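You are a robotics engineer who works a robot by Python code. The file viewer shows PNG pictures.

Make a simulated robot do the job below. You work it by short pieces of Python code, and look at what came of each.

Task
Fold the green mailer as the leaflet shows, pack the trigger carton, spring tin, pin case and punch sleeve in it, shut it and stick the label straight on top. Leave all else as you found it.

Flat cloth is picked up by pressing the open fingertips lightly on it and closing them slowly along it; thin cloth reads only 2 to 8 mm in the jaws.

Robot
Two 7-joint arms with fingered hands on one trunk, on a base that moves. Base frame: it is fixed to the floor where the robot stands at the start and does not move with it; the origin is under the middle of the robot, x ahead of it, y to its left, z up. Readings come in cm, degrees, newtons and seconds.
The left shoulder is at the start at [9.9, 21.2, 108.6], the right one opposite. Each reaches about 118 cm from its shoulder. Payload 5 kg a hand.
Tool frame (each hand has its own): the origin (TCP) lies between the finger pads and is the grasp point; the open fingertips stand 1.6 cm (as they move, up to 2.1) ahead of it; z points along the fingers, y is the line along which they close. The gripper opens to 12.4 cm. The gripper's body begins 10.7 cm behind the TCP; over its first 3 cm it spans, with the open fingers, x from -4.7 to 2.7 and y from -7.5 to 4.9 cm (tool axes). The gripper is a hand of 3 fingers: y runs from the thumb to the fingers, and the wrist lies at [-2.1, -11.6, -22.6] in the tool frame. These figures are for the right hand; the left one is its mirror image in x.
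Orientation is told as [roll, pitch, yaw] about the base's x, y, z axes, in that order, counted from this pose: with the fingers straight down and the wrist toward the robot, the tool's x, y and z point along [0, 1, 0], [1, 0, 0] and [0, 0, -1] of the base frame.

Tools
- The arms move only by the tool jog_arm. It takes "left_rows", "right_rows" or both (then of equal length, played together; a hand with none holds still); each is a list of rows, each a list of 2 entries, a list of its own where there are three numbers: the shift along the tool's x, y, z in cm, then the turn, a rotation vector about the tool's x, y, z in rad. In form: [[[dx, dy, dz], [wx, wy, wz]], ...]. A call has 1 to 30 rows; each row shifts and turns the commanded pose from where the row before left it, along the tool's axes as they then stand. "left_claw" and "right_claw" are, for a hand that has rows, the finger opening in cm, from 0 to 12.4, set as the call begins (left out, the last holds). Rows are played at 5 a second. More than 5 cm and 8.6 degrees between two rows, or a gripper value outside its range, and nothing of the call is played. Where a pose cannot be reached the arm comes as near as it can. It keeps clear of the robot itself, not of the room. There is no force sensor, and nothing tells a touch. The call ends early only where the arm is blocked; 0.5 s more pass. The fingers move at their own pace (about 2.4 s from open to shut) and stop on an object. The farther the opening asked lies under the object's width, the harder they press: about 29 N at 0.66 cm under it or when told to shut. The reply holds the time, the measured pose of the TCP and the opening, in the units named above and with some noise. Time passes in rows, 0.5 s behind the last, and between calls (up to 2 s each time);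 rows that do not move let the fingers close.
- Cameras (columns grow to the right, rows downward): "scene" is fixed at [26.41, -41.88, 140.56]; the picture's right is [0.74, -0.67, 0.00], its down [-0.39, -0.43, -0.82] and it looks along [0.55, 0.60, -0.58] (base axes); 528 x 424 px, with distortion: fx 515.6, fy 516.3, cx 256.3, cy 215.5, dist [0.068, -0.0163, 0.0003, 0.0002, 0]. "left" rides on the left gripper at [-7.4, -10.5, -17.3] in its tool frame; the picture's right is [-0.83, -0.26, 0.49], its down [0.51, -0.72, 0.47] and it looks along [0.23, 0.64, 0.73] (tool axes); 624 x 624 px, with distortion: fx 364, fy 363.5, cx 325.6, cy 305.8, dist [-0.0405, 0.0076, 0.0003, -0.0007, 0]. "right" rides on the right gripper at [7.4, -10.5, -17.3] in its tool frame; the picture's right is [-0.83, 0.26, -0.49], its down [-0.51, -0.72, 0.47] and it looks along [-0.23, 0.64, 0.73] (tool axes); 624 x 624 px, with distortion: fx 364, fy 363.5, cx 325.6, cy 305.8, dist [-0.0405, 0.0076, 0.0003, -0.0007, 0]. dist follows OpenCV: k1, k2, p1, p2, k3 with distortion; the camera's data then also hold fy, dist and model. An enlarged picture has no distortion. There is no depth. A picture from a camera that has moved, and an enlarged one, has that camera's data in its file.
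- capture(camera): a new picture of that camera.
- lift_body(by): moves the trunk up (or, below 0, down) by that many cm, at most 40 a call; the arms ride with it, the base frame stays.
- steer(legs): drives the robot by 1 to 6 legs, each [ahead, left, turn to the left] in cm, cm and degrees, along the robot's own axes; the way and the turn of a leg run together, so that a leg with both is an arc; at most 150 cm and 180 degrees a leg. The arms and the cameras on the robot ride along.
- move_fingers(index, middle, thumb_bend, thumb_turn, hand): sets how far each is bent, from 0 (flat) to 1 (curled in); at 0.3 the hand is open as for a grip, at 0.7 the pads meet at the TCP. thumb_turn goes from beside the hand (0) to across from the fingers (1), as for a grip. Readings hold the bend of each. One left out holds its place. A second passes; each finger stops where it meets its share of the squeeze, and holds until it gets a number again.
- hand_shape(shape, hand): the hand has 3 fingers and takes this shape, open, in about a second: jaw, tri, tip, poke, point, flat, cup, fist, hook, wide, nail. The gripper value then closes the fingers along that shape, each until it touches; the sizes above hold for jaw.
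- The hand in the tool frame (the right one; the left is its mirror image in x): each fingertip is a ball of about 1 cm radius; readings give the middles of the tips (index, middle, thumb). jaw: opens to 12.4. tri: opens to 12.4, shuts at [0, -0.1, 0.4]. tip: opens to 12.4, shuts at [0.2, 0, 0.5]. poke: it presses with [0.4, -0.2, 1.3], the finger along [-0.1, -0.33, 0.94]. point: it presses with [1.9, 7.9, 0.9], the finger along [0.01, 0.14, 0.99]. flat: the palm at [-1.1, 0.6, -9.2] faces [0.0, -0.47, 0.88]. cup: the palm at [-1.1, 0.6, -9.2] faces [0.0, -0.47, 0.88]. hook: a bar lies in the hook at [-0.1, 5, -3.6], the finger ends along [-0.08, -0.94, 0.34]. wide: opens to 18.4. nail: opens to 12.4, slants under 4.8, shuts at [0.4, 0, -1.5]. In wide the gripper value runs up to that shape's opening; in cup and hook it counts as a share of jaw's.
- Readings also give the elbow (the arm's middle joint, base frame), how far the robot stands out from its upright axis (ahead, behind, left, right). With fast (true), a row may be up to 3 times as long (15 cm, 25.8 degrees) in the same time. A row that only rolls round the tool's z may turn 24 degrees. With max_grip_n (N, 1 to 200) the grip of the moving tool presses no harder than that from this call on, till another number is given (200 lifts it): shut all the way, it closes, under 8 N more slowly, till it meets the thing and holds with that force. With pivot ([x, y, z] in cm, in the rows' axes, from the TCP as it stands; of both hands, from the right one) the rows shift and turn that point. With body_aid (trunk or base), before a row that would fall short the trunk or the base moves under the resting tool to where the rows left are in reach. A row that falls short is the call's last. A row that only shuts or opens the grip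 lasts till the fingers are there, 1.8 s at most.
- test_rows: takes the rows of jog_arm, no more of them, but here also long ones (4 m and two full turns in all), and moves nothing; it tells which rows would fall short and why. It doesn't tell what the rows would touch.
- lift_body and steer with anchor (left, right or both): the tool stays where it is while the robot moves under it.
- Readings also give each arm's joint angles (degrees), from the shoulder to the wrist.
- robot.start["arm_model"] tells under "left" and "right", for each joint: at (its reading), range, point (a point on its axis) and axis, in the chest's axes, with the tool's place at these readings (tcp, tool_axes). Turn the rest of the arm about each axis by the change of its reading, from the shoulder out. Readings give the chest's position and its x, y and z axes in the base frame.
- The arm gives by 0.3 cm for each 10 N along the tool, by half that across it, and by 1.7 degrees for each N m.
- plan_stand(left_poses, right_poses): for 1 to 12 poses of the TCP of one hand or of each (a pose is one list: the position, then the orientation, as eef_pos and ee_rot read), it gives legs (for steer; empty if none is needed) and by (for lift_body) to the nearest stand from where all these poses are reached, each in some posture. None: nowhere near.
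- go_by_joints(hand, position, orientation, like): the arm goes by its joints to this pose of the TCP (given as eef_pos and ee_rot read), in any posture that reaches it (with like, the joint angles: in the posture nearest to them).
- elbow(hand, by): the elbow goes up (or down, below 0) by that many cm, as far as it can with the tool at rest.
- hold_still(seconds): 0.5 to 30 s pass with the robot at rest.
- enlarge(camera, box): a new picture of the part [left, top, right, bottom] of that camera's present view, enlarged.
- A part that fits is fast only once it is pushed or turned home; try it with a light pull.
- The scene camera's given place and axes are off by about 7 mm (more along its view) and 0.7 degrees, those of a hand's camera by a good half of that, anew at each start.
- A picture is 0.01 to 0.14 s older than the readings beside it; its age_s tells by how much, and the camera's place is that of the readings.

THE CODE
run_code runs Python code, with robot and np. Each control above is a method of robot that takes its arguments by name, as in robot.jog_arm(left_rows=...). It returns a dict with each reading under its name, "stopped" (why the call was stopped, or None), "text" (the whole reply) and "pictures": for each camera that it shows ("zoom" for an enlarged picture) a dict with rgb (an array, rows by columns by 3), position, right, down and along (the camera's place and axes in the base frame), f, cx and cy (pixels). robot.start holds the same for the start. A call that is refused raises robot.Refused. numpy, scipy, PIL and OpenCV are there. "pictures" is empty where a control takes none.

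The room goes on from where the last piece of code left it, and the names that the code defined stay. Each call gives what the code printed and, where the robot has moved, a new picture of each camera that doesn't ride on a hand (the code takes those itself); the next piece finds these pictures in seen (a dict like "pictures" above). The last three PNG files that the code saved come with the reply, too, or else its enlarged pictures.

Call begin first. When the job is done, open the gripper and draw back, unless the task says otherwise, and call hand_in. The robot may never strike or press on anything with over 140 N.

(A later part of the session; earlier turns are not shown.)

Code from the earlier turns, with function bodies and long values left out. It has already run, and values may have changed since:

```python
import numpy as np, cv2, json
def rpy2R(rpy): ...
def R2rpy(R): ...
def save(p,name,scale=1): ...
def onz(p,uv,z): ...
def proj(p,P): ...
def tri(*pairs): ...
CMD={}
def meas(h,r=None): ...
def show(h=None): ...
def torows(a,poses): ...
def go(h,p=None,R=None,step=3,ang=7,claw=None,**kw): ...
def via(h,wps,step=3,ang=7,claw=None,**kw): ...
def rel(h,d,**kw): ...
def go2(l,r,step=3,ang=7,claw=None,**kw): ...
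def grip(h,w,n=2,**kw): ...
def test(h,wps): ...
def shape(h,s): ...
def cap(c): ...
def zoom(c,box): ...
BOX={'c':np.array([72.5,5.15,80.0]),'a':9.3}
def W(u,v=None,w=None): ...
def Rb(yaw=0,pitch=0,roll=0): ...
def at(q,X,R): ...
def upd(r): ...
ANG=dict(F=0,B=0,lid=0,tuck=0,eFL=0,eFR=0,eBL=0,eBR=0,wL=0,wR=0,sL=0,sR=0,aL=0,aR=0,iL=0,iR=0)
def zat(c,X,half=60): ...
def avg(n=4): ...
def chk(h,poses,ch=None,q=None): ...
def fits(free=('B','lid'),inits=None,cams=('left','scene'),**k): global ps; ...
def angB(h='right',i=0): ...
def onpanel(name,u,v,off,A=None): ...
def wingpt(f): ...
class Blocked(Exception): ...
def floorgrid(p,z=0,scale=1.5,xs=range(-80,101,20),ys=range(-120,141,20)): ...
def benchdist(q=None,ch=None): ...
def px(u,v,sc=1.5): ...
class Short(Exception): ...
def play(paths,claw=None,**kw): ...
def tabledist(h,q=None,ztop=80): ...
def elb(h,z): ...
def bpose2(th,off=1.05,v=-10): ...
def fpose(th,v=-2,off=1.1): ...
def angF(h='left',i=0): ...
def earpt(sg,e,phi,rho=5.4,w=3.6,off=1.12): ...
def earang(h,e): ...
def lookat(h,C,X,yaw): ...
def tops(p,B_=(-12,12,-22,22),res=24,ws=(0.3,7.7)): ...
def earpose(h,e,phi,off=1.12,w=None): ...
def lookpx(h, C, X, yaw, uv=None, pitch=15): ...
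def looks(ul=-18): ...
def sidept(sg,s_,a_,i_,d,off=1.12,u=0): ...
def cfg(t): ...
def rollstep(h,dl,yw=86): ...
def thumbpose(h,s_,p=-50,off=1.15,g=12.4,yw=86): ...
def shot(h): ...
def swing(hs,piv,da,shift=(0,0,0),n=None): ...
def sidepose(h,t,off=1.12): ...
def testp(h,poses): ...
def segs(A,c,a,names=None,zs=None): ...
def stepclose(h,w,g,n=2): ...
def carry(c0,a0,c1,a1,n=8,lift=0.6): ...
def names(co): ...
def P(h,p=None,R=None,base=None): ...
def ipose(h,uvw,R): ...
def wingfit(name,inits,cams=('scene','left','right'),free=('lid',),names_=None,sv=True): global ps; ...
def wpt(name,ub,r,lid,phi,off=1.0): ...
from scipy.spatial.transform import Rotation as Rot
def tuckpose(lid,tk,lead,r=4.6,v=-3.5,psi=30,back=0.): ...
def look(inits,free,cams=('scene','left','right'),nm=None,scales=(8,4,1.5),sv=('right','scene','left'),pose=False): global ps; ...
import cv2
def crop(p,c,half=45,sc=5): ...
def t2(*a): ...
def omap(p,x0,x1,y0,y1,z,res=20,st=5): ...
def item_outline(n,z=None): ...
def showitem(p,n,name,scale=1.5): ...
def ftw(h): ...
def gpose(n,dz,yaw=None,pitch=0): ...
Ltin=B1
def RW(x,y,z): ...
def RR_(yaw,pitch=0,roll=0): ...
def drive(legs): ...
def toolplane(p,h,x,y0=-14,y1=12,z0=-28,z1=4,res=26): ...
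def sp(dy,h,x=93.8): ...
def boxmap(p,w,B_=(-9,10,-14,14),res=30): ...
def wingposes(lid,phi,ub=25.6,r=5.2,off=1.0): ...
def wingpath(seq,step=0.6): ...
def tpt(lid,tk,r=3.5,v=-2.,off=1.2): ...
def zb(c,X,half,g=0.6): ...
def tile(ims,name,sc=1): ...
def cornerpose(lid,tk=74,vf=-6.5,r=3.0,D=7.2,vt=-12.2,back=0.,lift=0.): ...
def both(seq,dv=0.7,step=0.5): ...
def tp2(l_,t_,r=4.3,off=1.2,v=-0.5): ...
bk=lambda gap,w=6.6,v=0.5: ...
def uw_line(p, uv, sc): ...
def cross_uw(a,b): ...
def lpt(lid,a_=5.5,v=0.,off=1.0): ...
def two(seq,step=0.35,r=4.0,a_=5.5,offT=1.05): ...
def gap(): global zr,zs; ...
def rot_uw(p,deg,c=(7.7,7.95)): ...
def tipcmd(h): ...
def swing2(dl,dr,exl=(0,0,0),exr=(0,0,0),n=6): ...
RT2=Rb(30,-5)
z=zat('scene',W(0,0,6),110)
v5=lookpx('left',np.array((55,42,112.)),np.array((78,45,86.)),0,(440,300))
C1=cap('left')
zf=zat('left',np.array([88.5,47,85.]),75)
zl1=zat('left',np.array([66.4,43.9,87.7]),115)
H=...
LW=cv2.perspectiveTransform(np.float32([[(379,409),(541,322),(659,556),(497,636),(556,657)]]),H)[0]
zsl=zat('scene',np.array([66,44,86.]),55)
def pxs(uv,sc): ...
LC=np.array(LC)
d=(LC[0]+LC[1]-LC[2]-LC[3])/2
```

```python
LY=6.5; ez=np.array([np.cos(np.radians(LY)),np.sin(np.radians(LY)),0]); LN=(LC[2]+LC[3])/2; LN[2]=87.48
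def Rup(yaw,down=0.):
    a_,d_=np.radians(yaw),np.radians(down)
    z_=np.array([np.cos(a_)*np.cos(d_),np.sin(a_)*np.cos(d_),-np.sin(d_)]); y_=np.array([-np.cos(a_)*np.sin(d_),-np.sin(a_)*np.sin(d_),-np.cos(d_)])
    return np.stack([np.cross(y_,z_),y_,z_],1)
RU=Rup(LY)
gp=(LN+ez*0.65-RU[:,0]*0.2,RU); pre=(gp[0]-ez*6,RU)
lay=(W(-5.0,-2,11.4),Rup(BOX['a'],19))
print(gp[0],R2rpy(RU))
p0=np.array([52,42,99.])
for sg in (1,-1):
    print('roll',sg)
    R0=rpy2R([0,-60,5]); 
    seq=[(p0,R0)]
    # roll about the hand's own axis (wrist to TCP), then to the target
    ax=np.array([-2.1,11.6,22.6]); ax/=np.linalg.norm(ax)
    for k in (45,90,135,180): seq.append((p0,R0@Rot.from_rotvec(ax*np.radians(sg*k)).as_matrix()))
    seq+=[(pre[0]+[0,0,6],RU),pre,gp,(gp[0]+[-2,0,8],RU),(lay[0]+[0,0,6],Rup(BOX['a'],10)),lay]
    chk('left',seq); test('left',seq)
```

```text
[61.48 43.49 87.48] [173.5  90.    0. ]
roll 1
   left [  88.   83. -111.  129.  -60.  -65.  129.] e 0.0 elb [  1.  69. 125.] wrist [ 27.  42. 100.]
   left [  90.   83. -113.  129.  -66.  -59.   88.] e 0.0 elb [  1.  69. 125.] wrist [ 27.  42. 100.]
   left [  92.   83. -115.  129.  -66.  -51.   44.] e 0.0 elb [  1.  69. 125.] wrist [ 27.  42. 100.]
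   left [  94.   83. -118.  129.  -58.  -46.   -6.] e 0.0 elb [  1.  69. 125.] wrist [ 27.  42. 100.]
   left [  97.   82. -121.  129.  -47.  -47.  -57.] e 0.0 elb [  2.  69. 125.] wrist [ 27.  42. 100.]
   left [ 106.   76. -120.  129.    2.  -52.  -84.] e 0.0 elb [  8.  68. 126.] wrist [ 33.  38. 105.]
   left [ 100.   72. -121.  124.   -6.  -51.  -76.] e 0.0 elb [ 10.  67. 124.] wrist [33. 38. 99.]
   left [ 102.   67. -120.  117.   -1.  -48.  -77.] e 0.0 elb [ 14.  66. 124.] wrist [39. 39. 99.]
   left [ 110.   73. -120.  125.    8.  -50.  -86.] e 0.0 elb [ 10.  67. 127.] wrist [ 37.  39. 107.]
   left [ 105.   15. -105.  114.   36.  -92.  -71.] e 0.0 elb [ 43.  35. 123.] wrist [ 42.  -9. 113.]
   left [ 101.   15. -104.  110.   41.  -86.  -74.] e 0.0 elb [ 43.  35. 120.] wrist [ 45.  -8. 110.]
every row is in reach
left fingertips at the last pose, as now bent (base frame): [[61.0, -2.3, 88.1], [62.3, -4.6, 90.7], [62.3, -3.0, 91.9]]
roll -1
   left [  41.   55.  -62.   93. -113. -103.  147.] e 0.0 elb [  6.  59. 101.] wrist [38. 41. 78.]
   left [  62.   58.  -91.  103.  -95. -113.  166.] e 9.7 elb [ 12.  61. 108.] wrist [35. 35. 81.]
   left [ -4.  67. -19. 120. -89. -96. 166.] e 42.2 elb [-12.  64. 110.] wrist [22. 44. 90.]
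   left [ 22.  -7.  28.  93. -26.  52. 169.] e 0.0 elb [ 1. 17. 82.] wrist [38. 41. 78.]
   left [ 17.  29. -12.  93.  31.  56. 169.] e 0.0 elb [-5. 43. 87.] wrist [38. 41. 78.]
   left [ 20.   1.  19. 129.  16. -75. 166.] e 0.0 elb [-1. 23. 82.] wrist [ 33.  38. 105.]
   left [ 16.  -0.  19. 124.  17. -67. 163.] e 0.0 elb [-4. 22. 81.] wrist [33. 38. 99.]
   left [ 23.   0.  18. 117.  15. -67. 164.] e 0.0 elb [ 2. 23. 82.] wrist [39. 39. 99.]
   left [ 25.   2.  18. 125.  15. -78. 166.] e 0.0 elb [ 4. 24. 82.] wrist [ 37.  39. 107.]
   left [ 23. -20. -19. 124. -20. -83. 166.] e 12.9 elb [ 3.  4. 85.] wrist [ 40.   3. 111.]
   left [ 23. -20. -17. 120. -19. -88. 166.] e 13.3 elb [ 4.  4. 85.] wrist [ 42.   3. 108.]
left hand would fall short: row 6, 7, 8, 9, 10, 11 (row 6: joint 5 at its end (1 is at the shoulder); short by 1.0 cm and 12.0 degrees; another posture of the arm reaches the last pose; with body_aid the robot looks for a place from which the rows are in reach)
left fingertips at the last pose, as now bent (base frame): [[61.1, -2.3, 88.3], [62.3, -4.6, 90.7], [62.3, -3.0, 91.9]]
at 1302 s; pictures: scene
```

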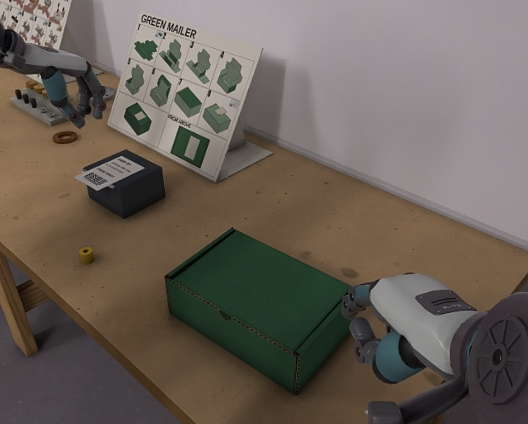

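```python
import inspect
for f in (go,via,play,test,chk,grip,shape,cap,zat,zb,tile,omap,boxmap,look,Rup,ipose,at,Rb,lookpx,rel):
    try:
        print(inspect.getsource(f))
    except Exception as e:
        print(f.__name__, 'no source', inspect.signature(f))
show('left'); show('right')
print(LC, LN, RU, ez, gp, pre, lay)
print(BOX, ANG)
```

```text
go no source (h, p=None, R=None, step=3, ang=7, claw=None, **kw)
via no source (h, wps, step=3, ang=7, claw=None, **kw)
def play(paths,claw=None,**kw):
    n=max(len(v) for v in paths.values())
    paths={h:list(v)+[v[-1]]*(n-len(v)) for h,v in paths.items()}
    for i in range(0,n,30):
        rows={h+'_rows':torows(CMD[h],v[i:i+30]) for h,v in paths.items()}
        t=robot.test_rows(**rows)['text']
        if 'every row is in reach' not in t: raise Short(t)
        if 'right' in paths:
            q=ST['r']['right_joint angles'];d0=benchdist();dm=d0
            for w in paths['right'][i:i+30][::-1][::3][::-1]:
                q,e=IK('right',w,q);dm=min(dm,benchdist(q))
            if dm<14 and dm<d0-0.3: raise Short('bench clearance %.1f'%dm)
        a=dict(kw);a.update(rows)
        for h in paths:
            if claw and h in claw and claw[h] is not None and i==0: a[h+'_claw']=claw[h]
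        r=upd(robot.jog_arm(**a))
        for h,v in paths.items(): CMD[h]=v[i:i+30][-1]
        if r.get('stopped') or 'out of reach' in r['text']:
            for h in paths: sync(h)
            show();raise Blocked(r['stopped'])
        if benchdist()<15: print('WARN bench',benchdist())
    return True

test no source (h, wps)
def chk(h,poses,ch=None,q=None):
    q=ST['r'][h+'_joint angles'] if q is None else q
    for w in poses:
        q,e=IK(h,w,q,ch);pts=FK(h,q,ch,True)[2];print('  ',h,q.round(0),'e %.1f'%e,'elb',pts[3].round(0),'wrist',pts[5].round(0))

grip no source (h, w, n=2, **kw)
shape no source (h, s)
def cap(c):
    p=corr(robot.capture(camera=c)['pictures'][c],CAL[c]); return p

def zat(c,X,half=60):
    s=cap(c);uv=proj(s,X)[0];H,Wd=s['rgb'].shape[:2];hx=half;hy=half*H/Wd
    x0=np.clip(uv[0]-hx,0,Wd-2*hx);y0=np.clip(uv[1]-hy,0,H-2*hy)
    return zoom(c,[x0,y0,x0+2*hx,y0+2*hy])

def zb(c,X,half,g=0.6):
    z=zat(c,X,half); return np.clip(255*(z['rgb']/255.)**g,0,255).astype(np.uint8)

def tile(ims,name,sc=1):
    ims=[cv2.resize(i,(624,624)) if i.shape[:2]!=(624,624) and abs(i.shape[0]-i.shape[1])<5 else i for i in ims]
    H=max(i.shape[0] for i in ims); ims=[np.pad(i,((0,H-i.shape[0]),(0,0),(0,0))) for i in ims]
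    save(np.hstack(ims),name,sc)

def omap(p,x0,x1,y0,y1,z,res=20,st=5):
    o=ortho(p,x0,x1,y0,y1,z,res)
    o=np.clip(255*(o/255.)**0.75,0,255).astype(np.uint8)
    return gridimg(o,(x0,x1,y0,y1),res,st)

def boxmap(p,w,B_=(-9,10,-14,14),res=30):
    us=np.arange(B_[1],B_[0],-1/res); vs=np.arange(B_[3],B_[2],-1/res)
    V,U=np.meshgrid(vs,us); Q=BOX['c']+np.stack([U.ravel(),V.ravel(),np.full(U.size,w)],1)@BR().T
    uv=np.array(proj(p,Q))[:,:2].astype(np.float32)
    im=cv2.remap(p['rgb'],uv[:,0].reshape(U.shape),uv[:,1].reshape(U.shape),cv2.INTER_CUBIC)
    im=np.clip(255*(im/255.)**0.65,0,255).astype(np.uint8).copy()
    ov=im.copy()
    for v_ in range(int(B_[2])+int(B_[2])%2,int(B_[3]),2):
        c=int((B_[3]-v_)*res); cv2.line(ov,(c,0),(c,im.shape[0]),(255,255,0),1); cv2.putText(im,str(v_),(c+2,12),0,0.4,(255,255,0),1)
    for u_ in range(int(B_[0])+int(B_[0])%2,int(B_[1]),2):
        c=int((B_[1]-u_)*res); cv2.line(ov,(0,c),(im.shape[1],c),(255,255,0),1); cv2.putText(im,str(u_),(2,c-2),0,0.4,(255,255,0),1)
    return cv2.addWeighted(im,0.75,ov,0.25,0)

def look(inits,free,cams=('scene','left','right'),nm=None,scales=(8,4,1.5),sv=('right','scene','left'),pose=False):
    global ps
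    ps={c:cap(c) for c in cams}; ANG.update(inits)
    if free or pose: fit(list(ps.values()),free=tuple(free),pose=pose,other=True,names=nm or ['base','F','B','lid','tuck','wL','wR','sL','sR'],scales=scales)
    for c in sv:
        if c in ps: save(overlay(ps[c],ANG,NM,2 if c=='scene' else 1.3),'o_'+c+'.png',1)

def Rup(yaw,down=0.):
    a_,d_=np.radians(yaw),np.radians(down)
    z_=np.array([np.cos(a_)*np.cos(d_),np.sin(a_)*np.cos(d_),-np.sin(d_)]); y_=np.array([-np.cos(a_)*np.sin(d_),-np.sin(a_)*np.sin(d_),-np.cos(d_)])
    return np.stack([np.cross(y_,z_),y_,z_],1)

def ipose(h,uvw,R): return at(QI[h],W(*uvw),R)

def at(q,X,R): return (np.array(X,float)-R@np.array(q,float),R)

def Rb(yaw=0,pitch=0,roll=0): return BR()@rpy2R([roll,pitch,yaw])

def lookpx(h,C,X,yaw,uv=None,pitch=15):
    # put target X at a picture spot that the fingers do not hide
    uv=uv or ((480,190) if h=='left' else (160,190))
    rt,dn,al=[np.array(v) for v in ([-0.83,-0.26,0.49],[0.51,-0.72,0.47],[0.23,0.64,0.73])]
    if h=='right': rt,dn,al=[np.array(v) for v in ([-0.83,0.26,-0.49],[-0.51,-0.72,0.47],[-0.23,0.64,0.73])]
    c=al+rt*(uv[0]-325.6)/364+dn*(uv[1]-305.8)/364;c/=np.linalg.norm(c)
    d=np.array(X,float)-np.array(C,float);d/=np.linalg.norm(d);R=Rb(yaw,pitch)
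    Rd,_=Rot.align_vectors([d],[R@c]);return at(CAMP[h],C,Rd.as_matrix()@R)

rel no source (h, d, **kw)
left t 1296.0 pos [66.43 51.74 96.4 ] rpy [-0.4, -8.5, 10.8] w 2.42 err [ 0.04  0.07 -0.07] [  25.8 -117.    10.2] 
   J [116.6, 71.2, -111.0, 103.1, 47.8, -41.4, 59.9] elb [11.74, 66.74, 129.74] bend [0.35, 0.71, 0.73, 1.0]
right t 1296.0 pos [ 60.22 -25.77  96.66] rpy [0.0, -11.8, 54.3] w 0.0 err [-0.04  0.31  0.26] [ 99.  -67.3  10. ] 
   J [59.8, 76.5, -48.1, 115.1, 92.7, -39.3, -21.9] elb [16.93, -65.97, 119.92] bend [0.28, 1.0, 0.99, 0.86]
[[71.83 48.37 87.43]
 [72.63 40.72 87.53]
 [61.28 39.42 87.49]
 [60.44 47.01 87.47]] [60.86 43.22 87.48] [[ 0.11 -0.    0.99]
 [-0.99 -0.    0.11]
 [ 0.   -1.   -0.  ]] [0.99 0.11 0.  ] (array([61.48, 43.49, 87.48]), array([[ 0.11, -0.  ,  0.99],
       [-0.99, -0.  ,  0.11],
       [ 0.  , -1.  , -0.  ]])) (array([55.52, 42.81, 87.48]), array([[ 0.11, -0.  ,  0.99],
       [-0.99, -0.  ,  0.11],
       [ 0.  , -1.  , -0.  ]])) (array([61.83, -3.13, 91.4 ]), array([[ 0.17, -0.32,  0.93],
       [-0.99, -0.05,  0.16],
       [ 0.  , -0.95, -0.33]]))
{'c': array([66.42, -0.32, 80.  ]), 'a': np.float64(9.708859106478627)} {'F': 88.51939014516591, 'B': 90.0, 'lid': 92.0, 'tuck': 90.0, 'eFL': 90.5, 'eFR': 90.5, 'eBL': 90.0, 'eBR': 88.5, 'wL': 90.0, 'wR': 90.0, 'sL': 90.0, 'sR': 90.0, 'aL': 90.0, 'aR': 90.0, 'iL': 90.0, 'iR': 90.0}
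at 1302 s; pictures: none, as the robot has not moved
```

```python
s=cap('scene'); l=cap('left'); r_=cap('right')
save(s['rgb'],'a.png',2); save(l['rgb'],'b.png',1.4); save(r_['rgb'],'c.png',1.4)
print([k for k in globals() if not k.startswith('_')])
```

```text
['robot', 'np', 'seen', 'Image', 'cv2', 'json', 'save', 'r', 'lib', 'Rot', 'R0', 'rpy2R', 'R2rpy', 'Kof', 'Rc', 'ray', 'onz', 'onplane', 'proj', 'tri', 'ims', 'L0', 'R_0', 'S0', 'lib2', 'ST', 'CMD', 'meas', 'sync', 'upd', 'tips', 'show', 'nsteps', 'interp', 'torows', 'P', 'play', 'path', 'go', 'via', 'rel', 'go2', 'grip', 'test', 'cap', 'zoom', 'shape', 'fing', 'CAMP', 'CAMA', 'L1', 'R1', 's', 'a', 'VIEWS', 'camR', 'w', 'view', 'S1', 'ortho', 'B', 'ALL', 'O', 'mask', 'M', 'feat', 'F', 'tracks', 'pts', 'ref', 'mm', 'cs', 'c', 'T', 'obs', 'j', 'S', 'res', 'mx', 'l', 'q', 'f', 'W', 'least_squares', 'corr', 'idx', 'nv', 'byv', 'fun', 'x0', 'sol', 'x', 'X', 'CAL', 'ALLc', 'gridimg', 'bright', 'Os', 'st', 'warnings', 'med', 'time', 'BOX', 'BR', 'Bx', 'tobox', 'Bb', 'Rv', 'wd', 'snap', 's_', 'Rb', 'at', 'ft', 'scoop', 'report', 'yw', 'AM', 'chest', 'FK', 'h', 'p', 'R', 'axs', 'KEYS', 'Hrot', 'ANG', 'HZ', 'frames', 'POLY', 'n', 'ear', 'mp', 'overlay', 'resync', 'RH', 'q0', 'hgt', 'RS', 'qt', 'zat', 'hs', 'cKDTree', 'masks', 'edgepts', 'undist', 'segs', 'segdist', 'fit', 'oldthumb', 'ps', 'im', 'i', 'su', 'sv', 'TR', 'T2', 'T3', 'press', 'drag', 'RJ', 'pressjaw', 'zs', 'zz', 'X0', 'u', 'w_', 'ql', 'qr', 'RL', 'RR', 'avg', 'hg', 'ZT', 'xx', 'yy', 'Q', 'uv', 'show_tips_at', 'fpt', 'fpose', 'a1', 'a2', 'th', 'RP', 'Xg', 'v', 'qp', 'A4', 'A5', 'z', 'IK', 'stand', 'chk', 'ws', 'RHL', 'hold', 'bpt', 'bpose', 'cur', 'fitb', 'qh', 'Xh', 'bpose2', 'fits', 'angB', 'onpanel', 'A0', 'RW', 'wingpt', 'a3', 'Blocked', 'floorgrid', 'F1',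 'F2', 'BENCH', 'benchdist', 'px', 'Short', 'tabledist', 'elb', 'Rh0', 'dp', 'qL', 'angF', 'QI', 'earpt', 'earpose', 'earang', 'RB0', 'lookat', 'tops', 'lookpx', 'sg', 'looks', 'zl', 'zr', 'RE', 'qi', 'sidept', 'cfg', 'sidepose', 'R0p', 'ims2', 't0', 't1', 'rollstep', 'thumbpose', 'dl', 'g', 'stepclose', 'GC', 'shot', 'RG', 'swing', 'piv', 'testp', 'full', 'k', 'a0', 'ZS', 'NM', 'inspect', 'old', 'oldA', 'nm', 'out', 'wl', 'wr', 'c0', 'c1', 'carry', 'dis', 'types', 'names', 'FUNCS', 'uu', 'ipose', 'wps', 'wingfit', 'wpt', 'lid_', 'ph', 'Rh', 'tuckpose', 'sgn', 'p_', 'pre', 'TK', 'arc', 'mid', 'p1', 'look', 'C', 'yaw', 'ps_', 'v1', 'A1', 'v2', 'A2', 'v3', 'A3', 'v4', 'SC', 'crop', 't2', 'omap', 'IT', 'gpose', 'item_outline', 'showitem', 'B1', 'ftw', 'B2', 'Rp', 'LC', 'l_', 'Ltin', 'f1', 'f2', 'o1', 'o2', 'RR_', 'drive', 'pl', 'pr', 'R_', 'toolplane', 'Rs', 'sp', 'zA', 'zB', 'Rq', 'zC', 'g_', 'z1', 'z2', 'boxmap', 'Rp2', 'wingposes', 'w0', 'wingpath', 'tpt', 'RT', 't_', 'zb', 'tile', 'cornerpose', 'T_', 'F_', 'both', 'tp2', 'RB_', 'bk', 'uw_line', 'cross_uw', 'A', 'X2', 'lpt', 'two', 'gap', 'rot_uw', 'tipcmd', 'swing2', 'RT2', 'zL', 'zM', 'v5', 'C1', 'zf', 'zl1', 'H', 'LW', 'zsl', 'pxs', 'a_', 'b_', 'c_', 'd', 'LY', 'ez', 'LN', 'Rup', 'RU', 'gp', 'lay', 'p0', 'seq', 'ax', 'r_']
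at 1302 s; pictures: a.png, b.png, c.png
```

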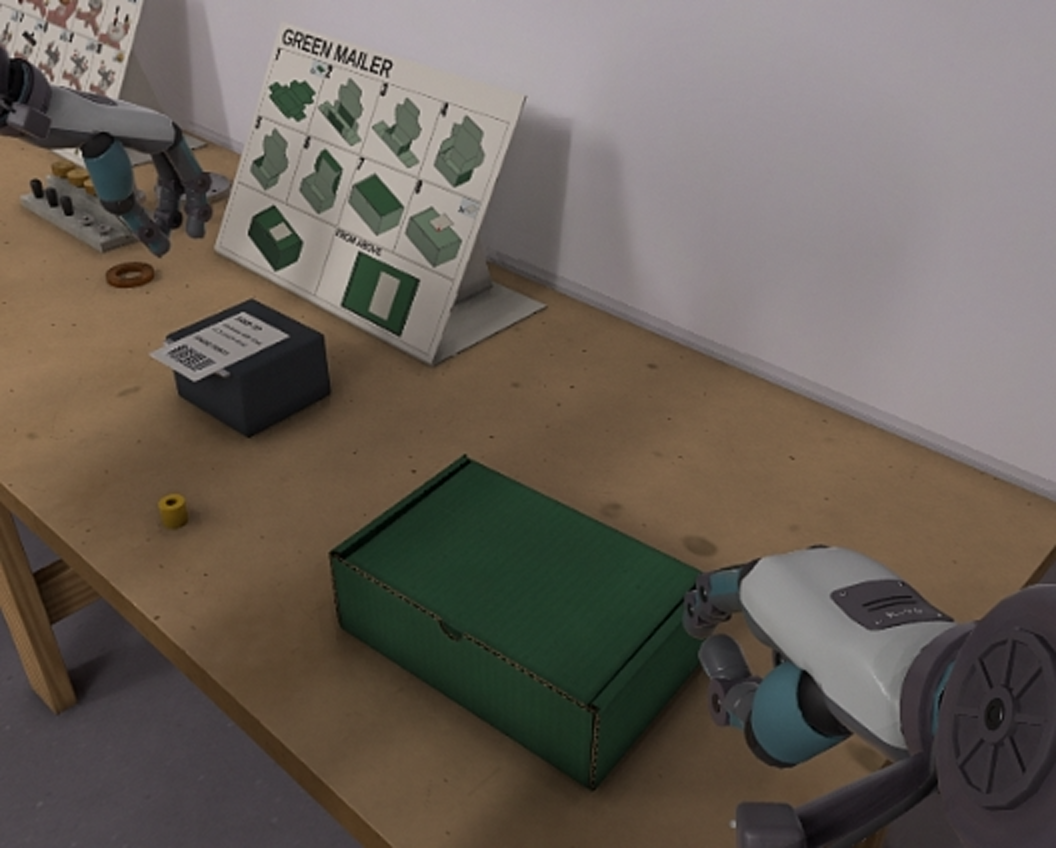

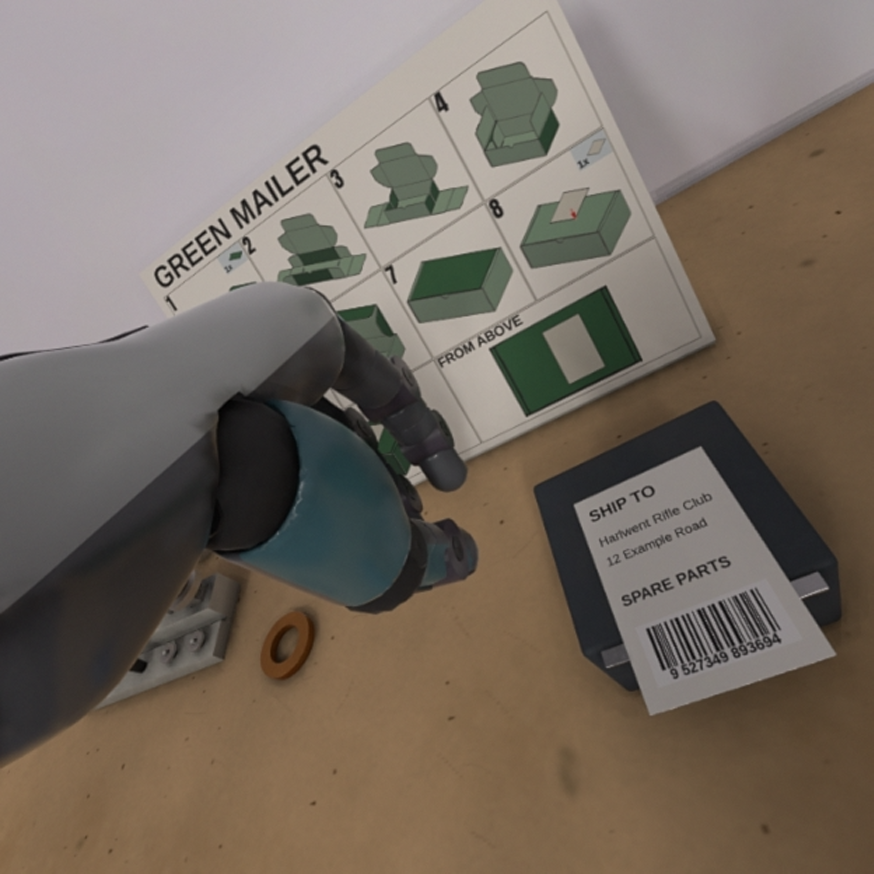

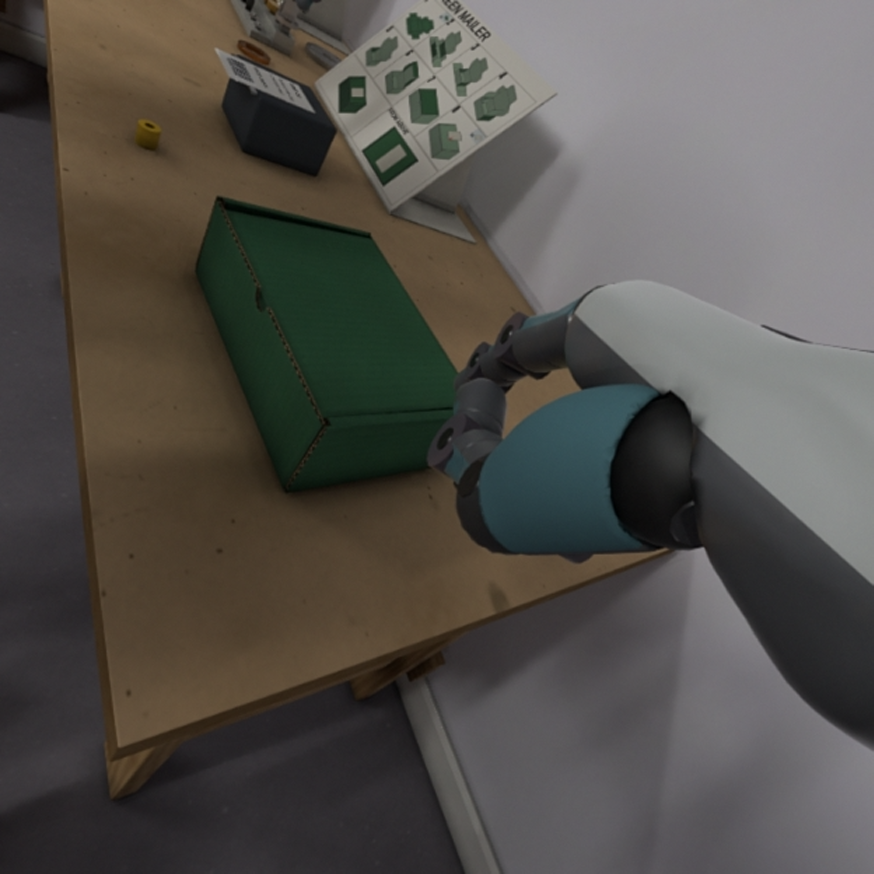

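```python
shape('left','jaw')
grip('left',4.0,6)
show('left')
R0l=rpy2R([0,-60,5]); p0=np.array([52,42,99.])
ax=np.array([-2.1,11.6,22.6]);ax/=np.linalg.norm(ax)
print(len(seq)); 
for w_ in seq: print(np.round(w_[0],1), np.round(R2rpy(w_[1]),0))
print(test('left',seq))
print(R0)
```

```text
left t 1304.8 pos [66.4  51.71 96.43] rpy [-0.2, -8.8, 10.5] w 3.93 err [ 0.01  0.04 -0.04] [  25.7 -117.3    9.9] 
   J [116.5, 71.2, -111.0, 103.2, 47.4, -41.5, 60.1] elb [11.81, 66.7, 129.54] bend [0.57, 0.57, 0.58, 1.0]
11
[52. 42. 99.] [0. 0. 0.]
[52. 42. 99.] [-22. -10. -36.]
[52. 42. 99.] [-35. -30. -70.]
[52. 42. 99.] [ -32.  -54. -111.]
[52. 42. 99.] [ 12. -65. 172.]
[55.5 42.8 93.5] [180. -30.  15.]
[55.5 42.8 87.5] [180. -30.  15.]
[61.5 43.5 87.5] [180. -30.  15.]
[59.5 43.5 95.5] [180. -30.  15.]
[61.8 -3.1 97.4] [-178.  -20.   18.]
[61.8 -3.1 91.4] [-177.  -11.   17.]
left hand would fall short: row 6, 7, 8, 9, 10, 11 (row 6: joint 5 at its end (1 is at the shoulder); short by 1.0 cm and 12.0 degrees; another posture of the arm reaches the last pose; with body_aid the robot looks for a place from which the rows are in reach)
left fingertips at the last pose, as now bent (base frame): [[61.1, -2.3, 88.5], [61.5, -4.8, 88.4], [63.1, -2.9, 94.2]]
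{'stopped': None, 'text': 'left hand would fall short: row 6, 7, 8, 9, 10, 11 (row 6: joint 5 at its end (1 is at the shoulder); short by 1.0 cm and 12.0 degrees; another posture of the arm reaches the last pose; with body_aid the robot looks for a place from which the rows are in reach)\nleft fingertips at the last pose, as now bent (base frame): [[61.1, -2.3, 88.5], [61.5, -4.8, 88.4], [63.1, -2.9, 94.2]]', 'left hand would fall short': 'row 6, 7, 8, 9, 10, 11 (row 6: joint 5 at its end (1 is at the shoulder); short by 1.0 cm and 12.0 degrees; another posture of the arm reaches the last pose; with body_aid the robot looks for a place from which the rows are in reach)', 'left fingertips at the last pose, as now bent (base frame)': [[61.1, -2.3, 88.5], [61.5, -4.8, 88.4], [63.1, -2.9, 94.2]], 'pictures': {}}
[[-0.13 -0.5   0.85]
 [ 0.99 -0.    0.15]
 [-0.08  0.86  0.5 ]]
at 1305 s; pictures: scene
```

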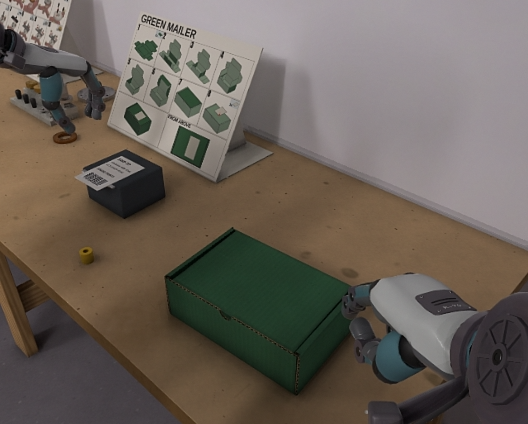

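```python
R0=np.array([[0,1,0],[1,0,0],[0,0,-1.]]).T
print(rpy2R([0,0,0]), R2rpy(CMD['left'][1]), R2rpy(CMD['right'][1]), CMD['left'][0], CMD['right'][0])
show('left');show('right')
print(R2rpy(RU), R2rpy(lay[1]))
```

```text
[[ 0.  1.  0.]
 [ 1.  0.  0.]
 [ 0.  0. -1.]] [-0.05 -8.66 10.7 ] [  0.   -12.    54.17] [66.39 51.67 96.47] [ 60.26 -26.08  96.4 ]
left t 1304.8 pos [66.4  51.71 96.43] rpy [-0.2, -8.8, 10.5] w 3.93 err [ 0.01  0.04 -0.04] [-0.1 -0.2 -0.2] 
   J [116.5, 71.2, -111.0, 103.2, 47.4, -41.5, 60.1] elb [11.81, 66.7, 129.54] bend [0.57, 0.57, 0.58, 1.0]
right t 1304.8 pos [ 60.18 -25.78  96.69] rpy [0.0, -11.8, 54.3] w 0.0 err [-0.08  0.3   0.29] [-0.2  0.1  0.1] 
   J [59.8, 76.5, -48.1, 115.1, 92.7, -39.3, -21.9] elb [16.93, -65.97, 119.92] bend [0.28, 1.0, 0.99, 0.86]
[173.5  90.    0. ] [   0.     71.   -170.29]
at 1305 s; pictures: none, as the robot has not moved
```

```python
def tst(h,wps):
    rows={h+'_rows':torows(CMD[h],wps)}
    return robot.test_rows(**rows)['text']
for pitch in (-60,-75,-90,-120):
  for sgn_ in (1,-1):
    Rs0=rpy2R([0,pitch,5])
    seq=[(p0,Rs0@Rot.from_rotvec(ax*np.radians(sgn_*a_)).as_matrix()) for a_ in (0,45,90,135,180)]
    seq+=[(pre[0]+[0,0,6],RU),pre,gp,(gp[0]+[-2,0,8],RU),(lay[0]+[0,0,6],Rup(9.7,10)),lay]
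    print(pitch,sgn_,tst('left',seq)[:200])
```

```text
-60 1 every row is in reach
left fingertips at the last pose, as now bent (base frame): [[61.2, -2.3, 88.5], [61.5, -4.8, 88.4], [63.1, -2.9, 94.2]]
-60 -1 left hand would fall short: row 10, 11 (row 10: joint 2, 7 at its end (1 is at the shoulder); short by 19.6 cm and 5.0 degrees; another posture of the arm reaches the last pose; with body_aid the robo
-75 1 every row is in reach
left fingertips at the last pose, as now bent (base frame): [[61.2, -2.3, 88.5], [61.5, -4.8, 88.4], [63.1, -2.9, 94.2]]
-75 -1 left hand would fall short: row 10, 11 (row 10: joint 2, 7 at its end (1 is at the shoulder); short by 18.8 cm and 5.0 degrees; another posture of the arm reaches the last pose; with body_aid the robo
-90 1 every row is in reach
left fingertips at the last pose, as now bent (base frame): [[61.1, -2.3, 88.5], [61.5, -4.8, 88.4], [63.1, -2.9, 94.2]]
-90 -1 left hand would fall short: row 10, 11 (row 10: joint 2, 7 at its end (1 is at the shoulder); short by 18.9 cm and 5.0 degrees; another posture of the arm reaches the last pose; with body_aid the robo
-120 1 every row is in reach
left fingertips at the last pose, as now bent (base frame): [[61.2, -2.3, 88.5], [61.6, -4.8, 88.4], [63.1, -2.9, 94.2]]
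-120 -1 left hand would fall short: row 6, 7, 8, 9, 10, 11 (row 6: joint 5 at its end (1 is at the shoulder); short by 1.0 cm and 12.0 degrees; another posture of the arm reaches the last pose; with body_aid
at 1305 s; pictures: scene
```

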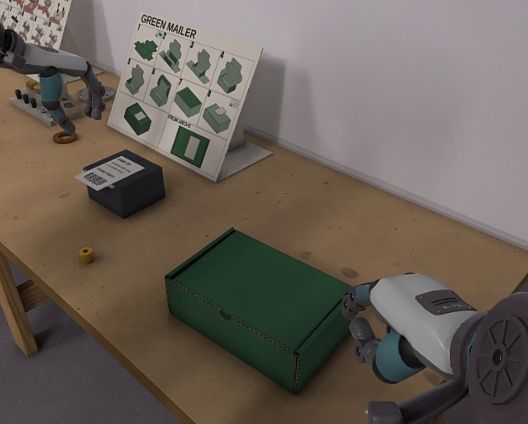

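```python
Rs0=rpy2R([0,-45,5])
seq=[(p0,Rs0@Rot.from_rotvec(ax*np.radians(a_)).as_matrix()) for a_ in (0,45,90,135,180)]
seq2=seq+[(pre[0]+[-1,0,6],RU),pre,gp,(gp[0]+[-2,0,8],RU),(lay[0]+[0,0,6],Rup(9.7,10)),lay]
t_=tst('left',seq2); print(t_)
if 'every row' in t_:
    via('left',[(np.array([58,48,100.]),rpy2R([0,-25,8]))]+seq+[(pre[0]+[-1,0,6],RU)],3,7)
    show('left'); print(ftw('left'))
    l=cap('left'); save(l['rgb'],'b.png',1.4)
```

```text
every row is in reach
left fingertips at the last pose, as now bent (base frame): [[61.1, -2.3, 88.5], [61.5, -4.8, 88.4], [63.1, -2.9, 94.2]]
left t 1313.4 pos [54.41 42.77 93.39] rpy [-78.1, 89.8, 108.4] w 3.94 err [-0.11 -0.04 -0.09] [ 0.2  0.1 -0. ] 
   J [101.8, 76.9, -116.9, 129.7, 1.2, -52.1, -84.6] elb [6.69, 67.67, 125.24] bend [0.57, 0.57, 0.58, 1.0]
[[54.73, 43.72, 90.53], [55.11, 41.22, 90.38], [54.75, 42.79, 96.44]]
at 1313 s; pictures: scene, b.png
```

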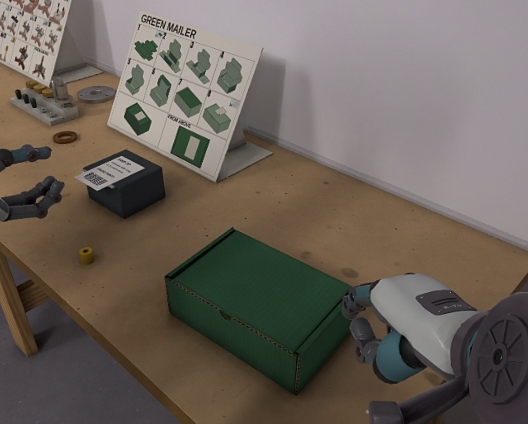

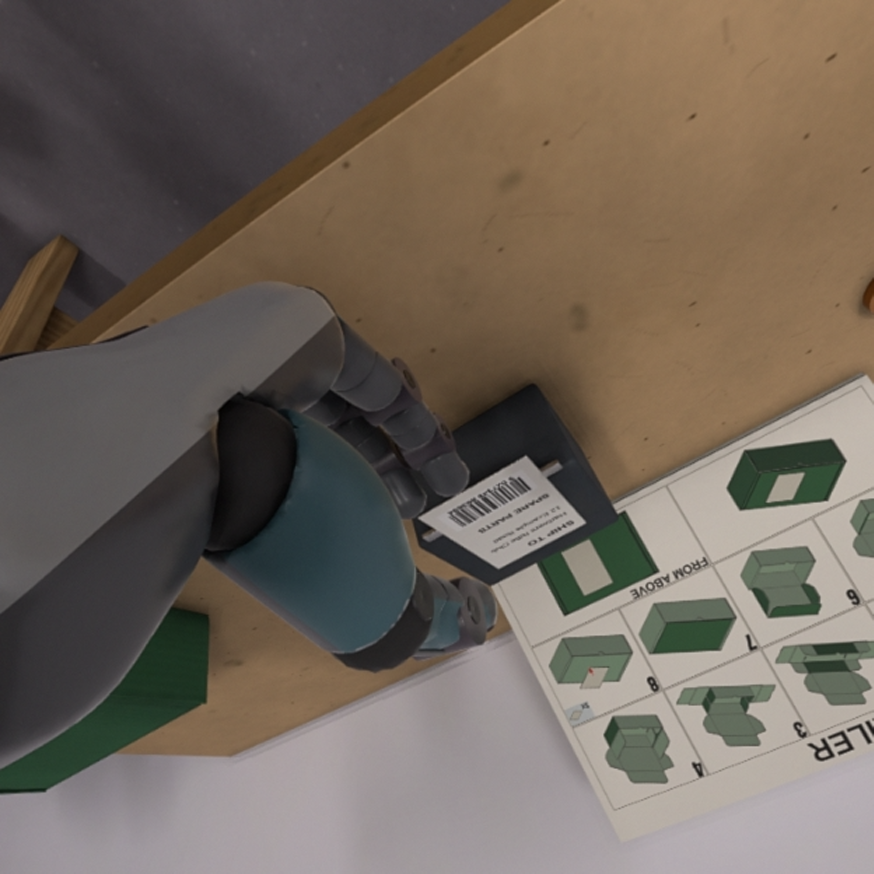

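```python
grip('left',2.6,5)
show('left'); print(ftw('left'))
z=zoom('scene',[0,130,132,236])
im=np.clip(255*(z['rgb']/255.)**0.7,0,255).astype(np.uint8).copy()
p_,R_=meas('left')
# grid in tool plane x=+1.6 (middle finger)
for yy_ in range(-8,10,1):
    Q=np.array([p_+R_@np.array([1.6,yy_,zz_]) for zz_ in (-12,2)]); uv=np.array(proj(z,Q))[:,:2]
    cv2.line(im,tuple(uv[0].astype(int)),tuple(uv[1].astype(int)),(255,255,0) if yy_%2==0 else (0,200,255),1); cv2.putText(im,str(yy_),tuple(uv[1].astype(int)),0,0.4,(255,255,255),1)
for zz_ in range(-12,3,2):
    Q=np.array([p_+R_@np.array([1.6,yy_,zz_]) for yy_ in (-8,9)]); uv=np.array(proj(z,Q))[:,:2]
    cv2.line(im,tuple(uv[0].astype(int)),tuple(uv[1].astype(int)),(255,255,0),1); cv2.putText(im,str(zz_),tuple(uv[1].astype(int)),0,0.4,(255,255,255),1)
save(im,'a.png',2)
```

```text
left t 1314.9 pos [54.39 42.83 93.37] rpy [-60.0, 89.9, 126.6] w 2.58 err [-0.13  0.02 -0.11] [0.1 0.1 0.1] 
   J [101.9, 76.9, -116.9, 129.7, 1.3, -52.1, -84.6] elb [6.69, 67.67, 125.24] bend [0.62, 0.61, 0.61, 1.0]
[[54.78, 43.8, 91.08], [55.08, 41.23, 91.04], [54.66, 42.88, 95.72]]
at 1315 s; pictures: scene, a.png
```

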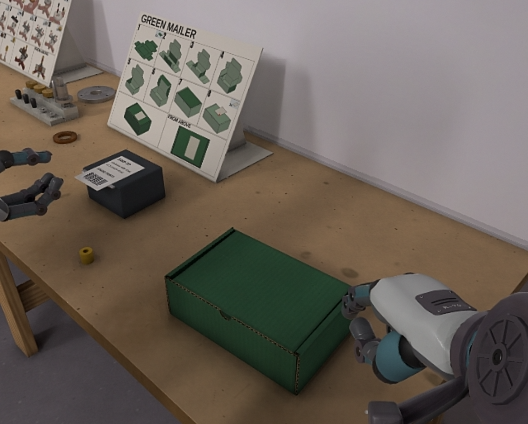

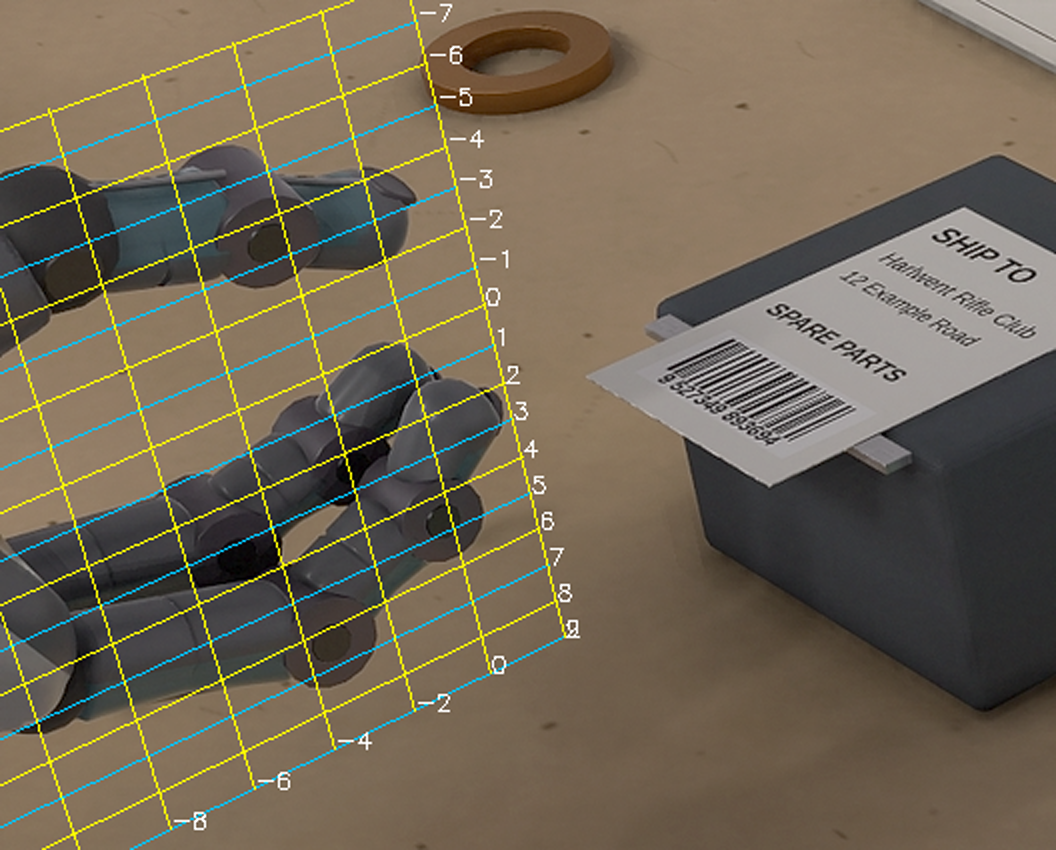

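```python
RG12=Rup(6.5,12)
QT=np.array([0,-0.03,0.45])   # pinch point in tool frame
PIN=LN+1.1*ez
gp=at(QT,PIN,RG12); pre=at(QT,PIN-3.5*ez,RG12)
print(gp[0],pre[0])
via('left',[(pre[0]+[-1,0,5],RG12),(pre[0]+[-0.5,0,1.5],RG12)],1.5,4)
go('left',pre[0],RG12,0.5,3)
show('left'); print(ftw('left'))
tile([zb('scene',PIN+[-2,0,-2],60),zb('right',PIN+[-2,0,-2],70),zb('left',PIN,110)],'a.png')
```

```text
[61.51 43.29 87.54] [58.03 42.89 87.54]
left t 1317.8 pos [57.95 42.9  87.53] rpy [-0.5, 78.1, -174.0] w 2.58 err [-0.08  0.01 -0.01] [ 0.1 -0.1 -0. ] 
   J [103.8, 70.1, -117.8, 120.9, 19.7, -48.5, -93.6] elb [12.3, 66.26, 125.55] bend [0.62, 0.61, 0.61, 1.0]
[[57.86, 43.82, 85.19], [58.15, 41.25, 85.14], [58.69, 43.0, 89.77]]
at 1318 s; pictures: scene, a.png
```

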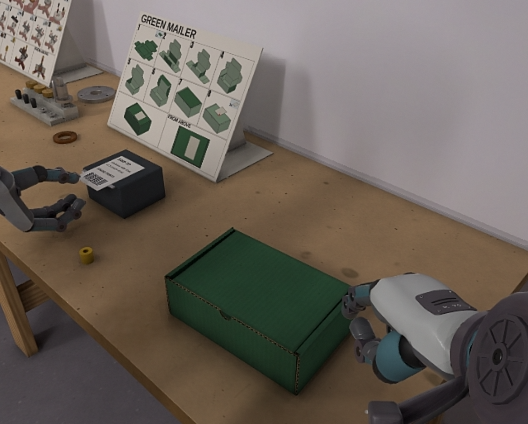

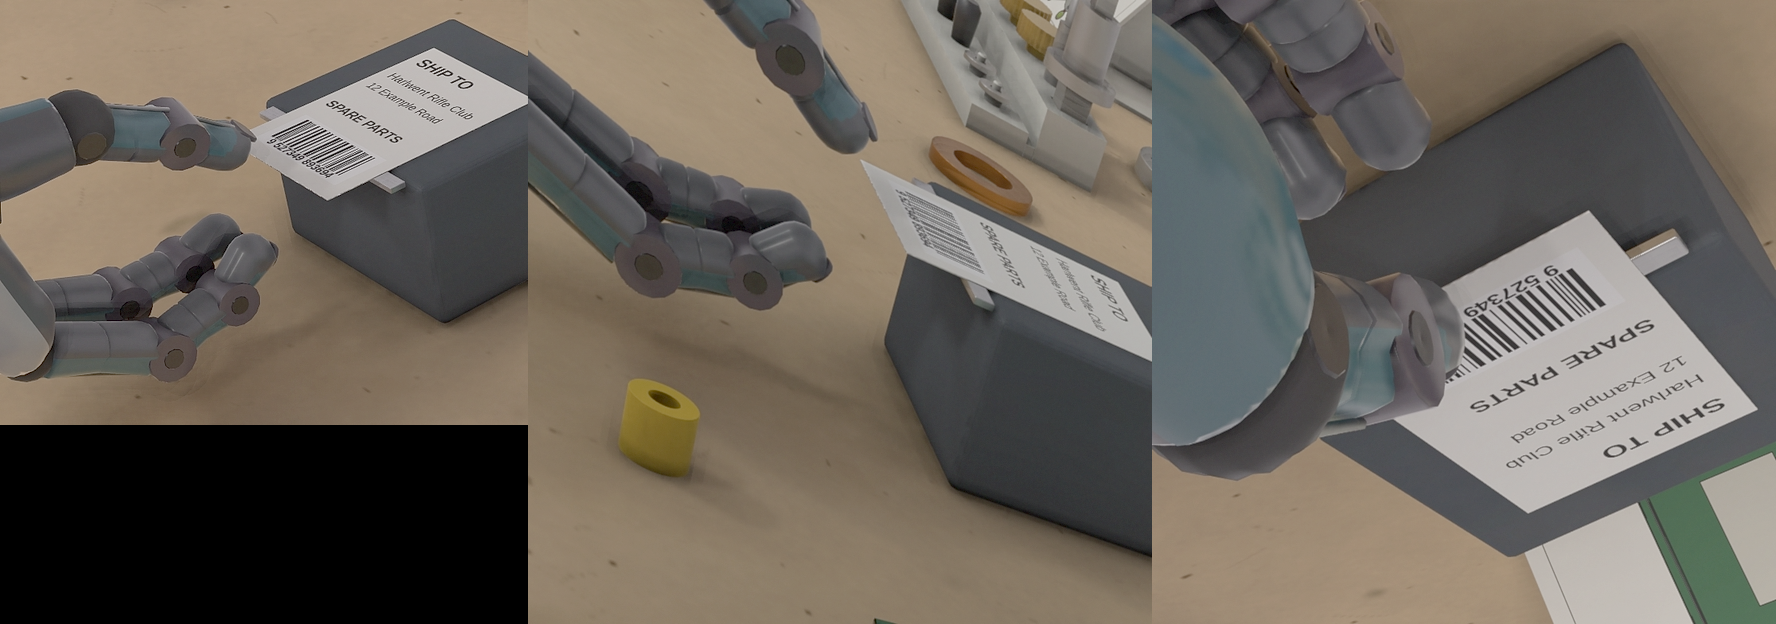

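```python
def zov(c,X,half,polys=(),balls=(),g=0.6):
    z=zat(c,X,half); im=np.clip(255*(z['rgb']/255.)**g,0,255).astype(np.uint8).copy()
    for Pq,col in polys:
        uv=np.array(proj(z,np.array(Pq)))[:,:2]
        cv2.polylines(im,[np.round(uv*16).astype(np.int32)],True,col,1,cv2.LINE_AA,4)
    for b in balls:
        uv=np.array(proj(z,np.array(b)))[0,:2]; d_=np.dot(np.array(b)-z['position'],z['along'])
        cv2.circle(im,tuple(np.round(uv*16).astype(int)),int(16*z['f']*1.0/d_),(0,255,255),1,cv2.LINE_AA,4)
    return im
fb=ftw('left')
tile([zov('scene',PIN+[-1,0,0],40,[(LC,(255,0,0))],fb),zov('right',PIN+[-1,0,0],45,[(LC,(255,0,0))],fb),zov('left',PIN,110,[(LC,(255,0,0))],fb)],'a.png')
```

```text
at 1318 s; pictures: a.png
```

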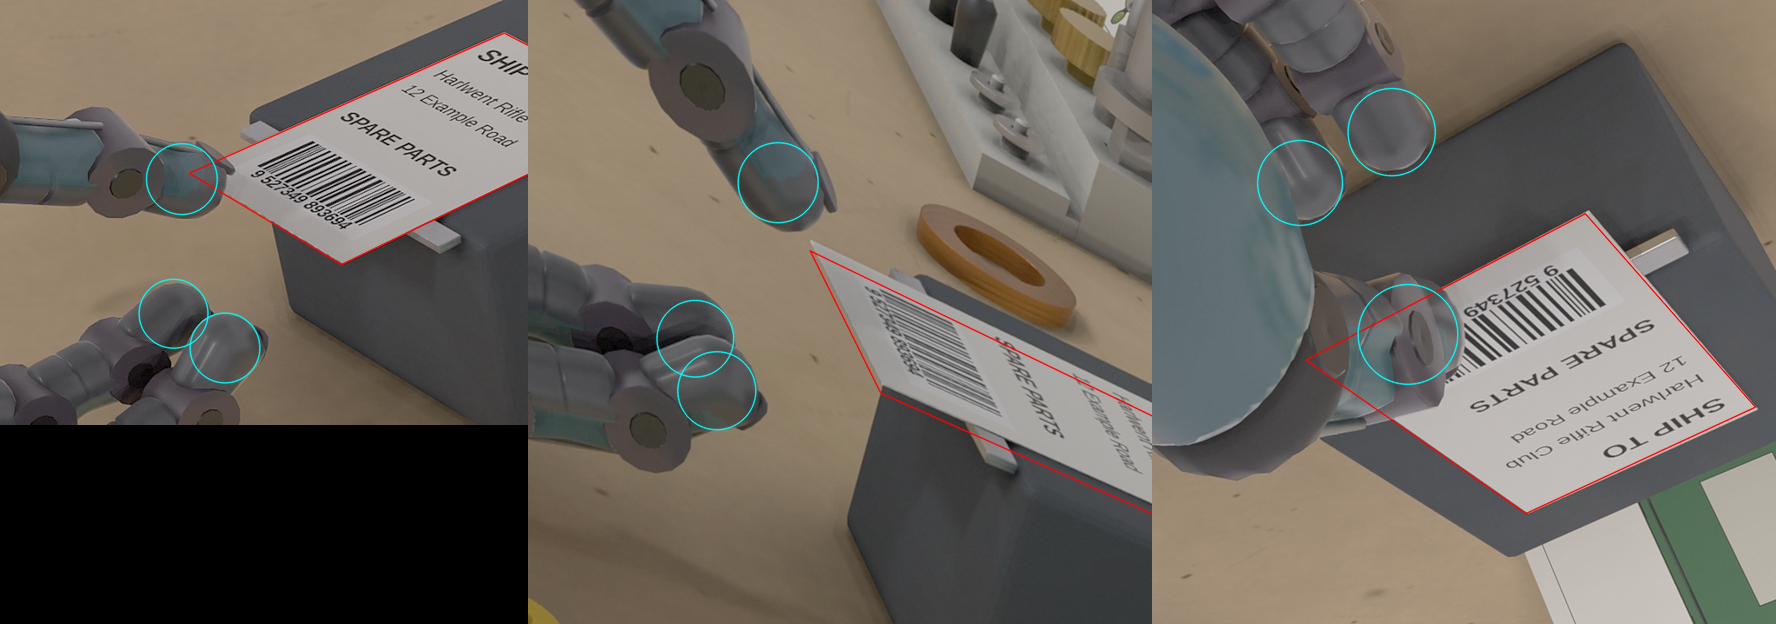

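```python
gp=at(QT,PIN+[0,0,0.06],RG12)
go('left',gp[0],RG12,0.6,3)
show('left'); print(ftw('left'))
i1=zov('scene',PIN+[1,0,0],45,[(LC,(255,0,0))],ftw('left'));i2=zov('right',PIN+[1,0,0],50,[(LC,(255,0,0))],ftw('left'))
grip('left',0.9,5,max_grip_n=8)
show('left'); print(ftw('left'))
tile([i1,i2,zov('scene',PIN+[1,0,0],45,[(LC,(255,0,0))],ftw('left')),zov('right',PIN+[1,0,0],50,[(LC,(255,0,0))],ftw('left'))],'a.png',0.85)
```

```text
left t 1319.4 pos [61.4  43.23 87.52] rpy [-0.5, 78.1, -174.0] w 2.58 err [-0.11 -0.06 -0.08] [ 0.1 -0.1 -0. ] 
   J [104.4, 67.4, -116.8, 116.4, 23.1, -46.7, -95.6] elb [14.21, 65.56, 125.53] bend [0.62, 0.61, 0.61, 1.0]
[[61.31, 44.15, 85.18], [61.6, 41.58, 85.13], [62.14, 43.33, 89.76]]
left t 1321.1 pos [61.41 43.23 87.53] rpy [-0.5, 78.1, -174.0] w 0.94 err [-0.1  -0.06 -0.07] [ 0.1 -0.1 -0. ] 
   J [104.4, 67.3, -116.8, 116.3, 23.1, -46.7, -95.5] elb [14.21, 65.5, 125.34] bend [0.67, 0.67, 0.67, 1.0]
[[61.46, 44.16, 86.02], [61.76, 41.62, 86.04], [62.12, 43.38, 89.04]]
at 1321 s; pictures: scene, a.png
```

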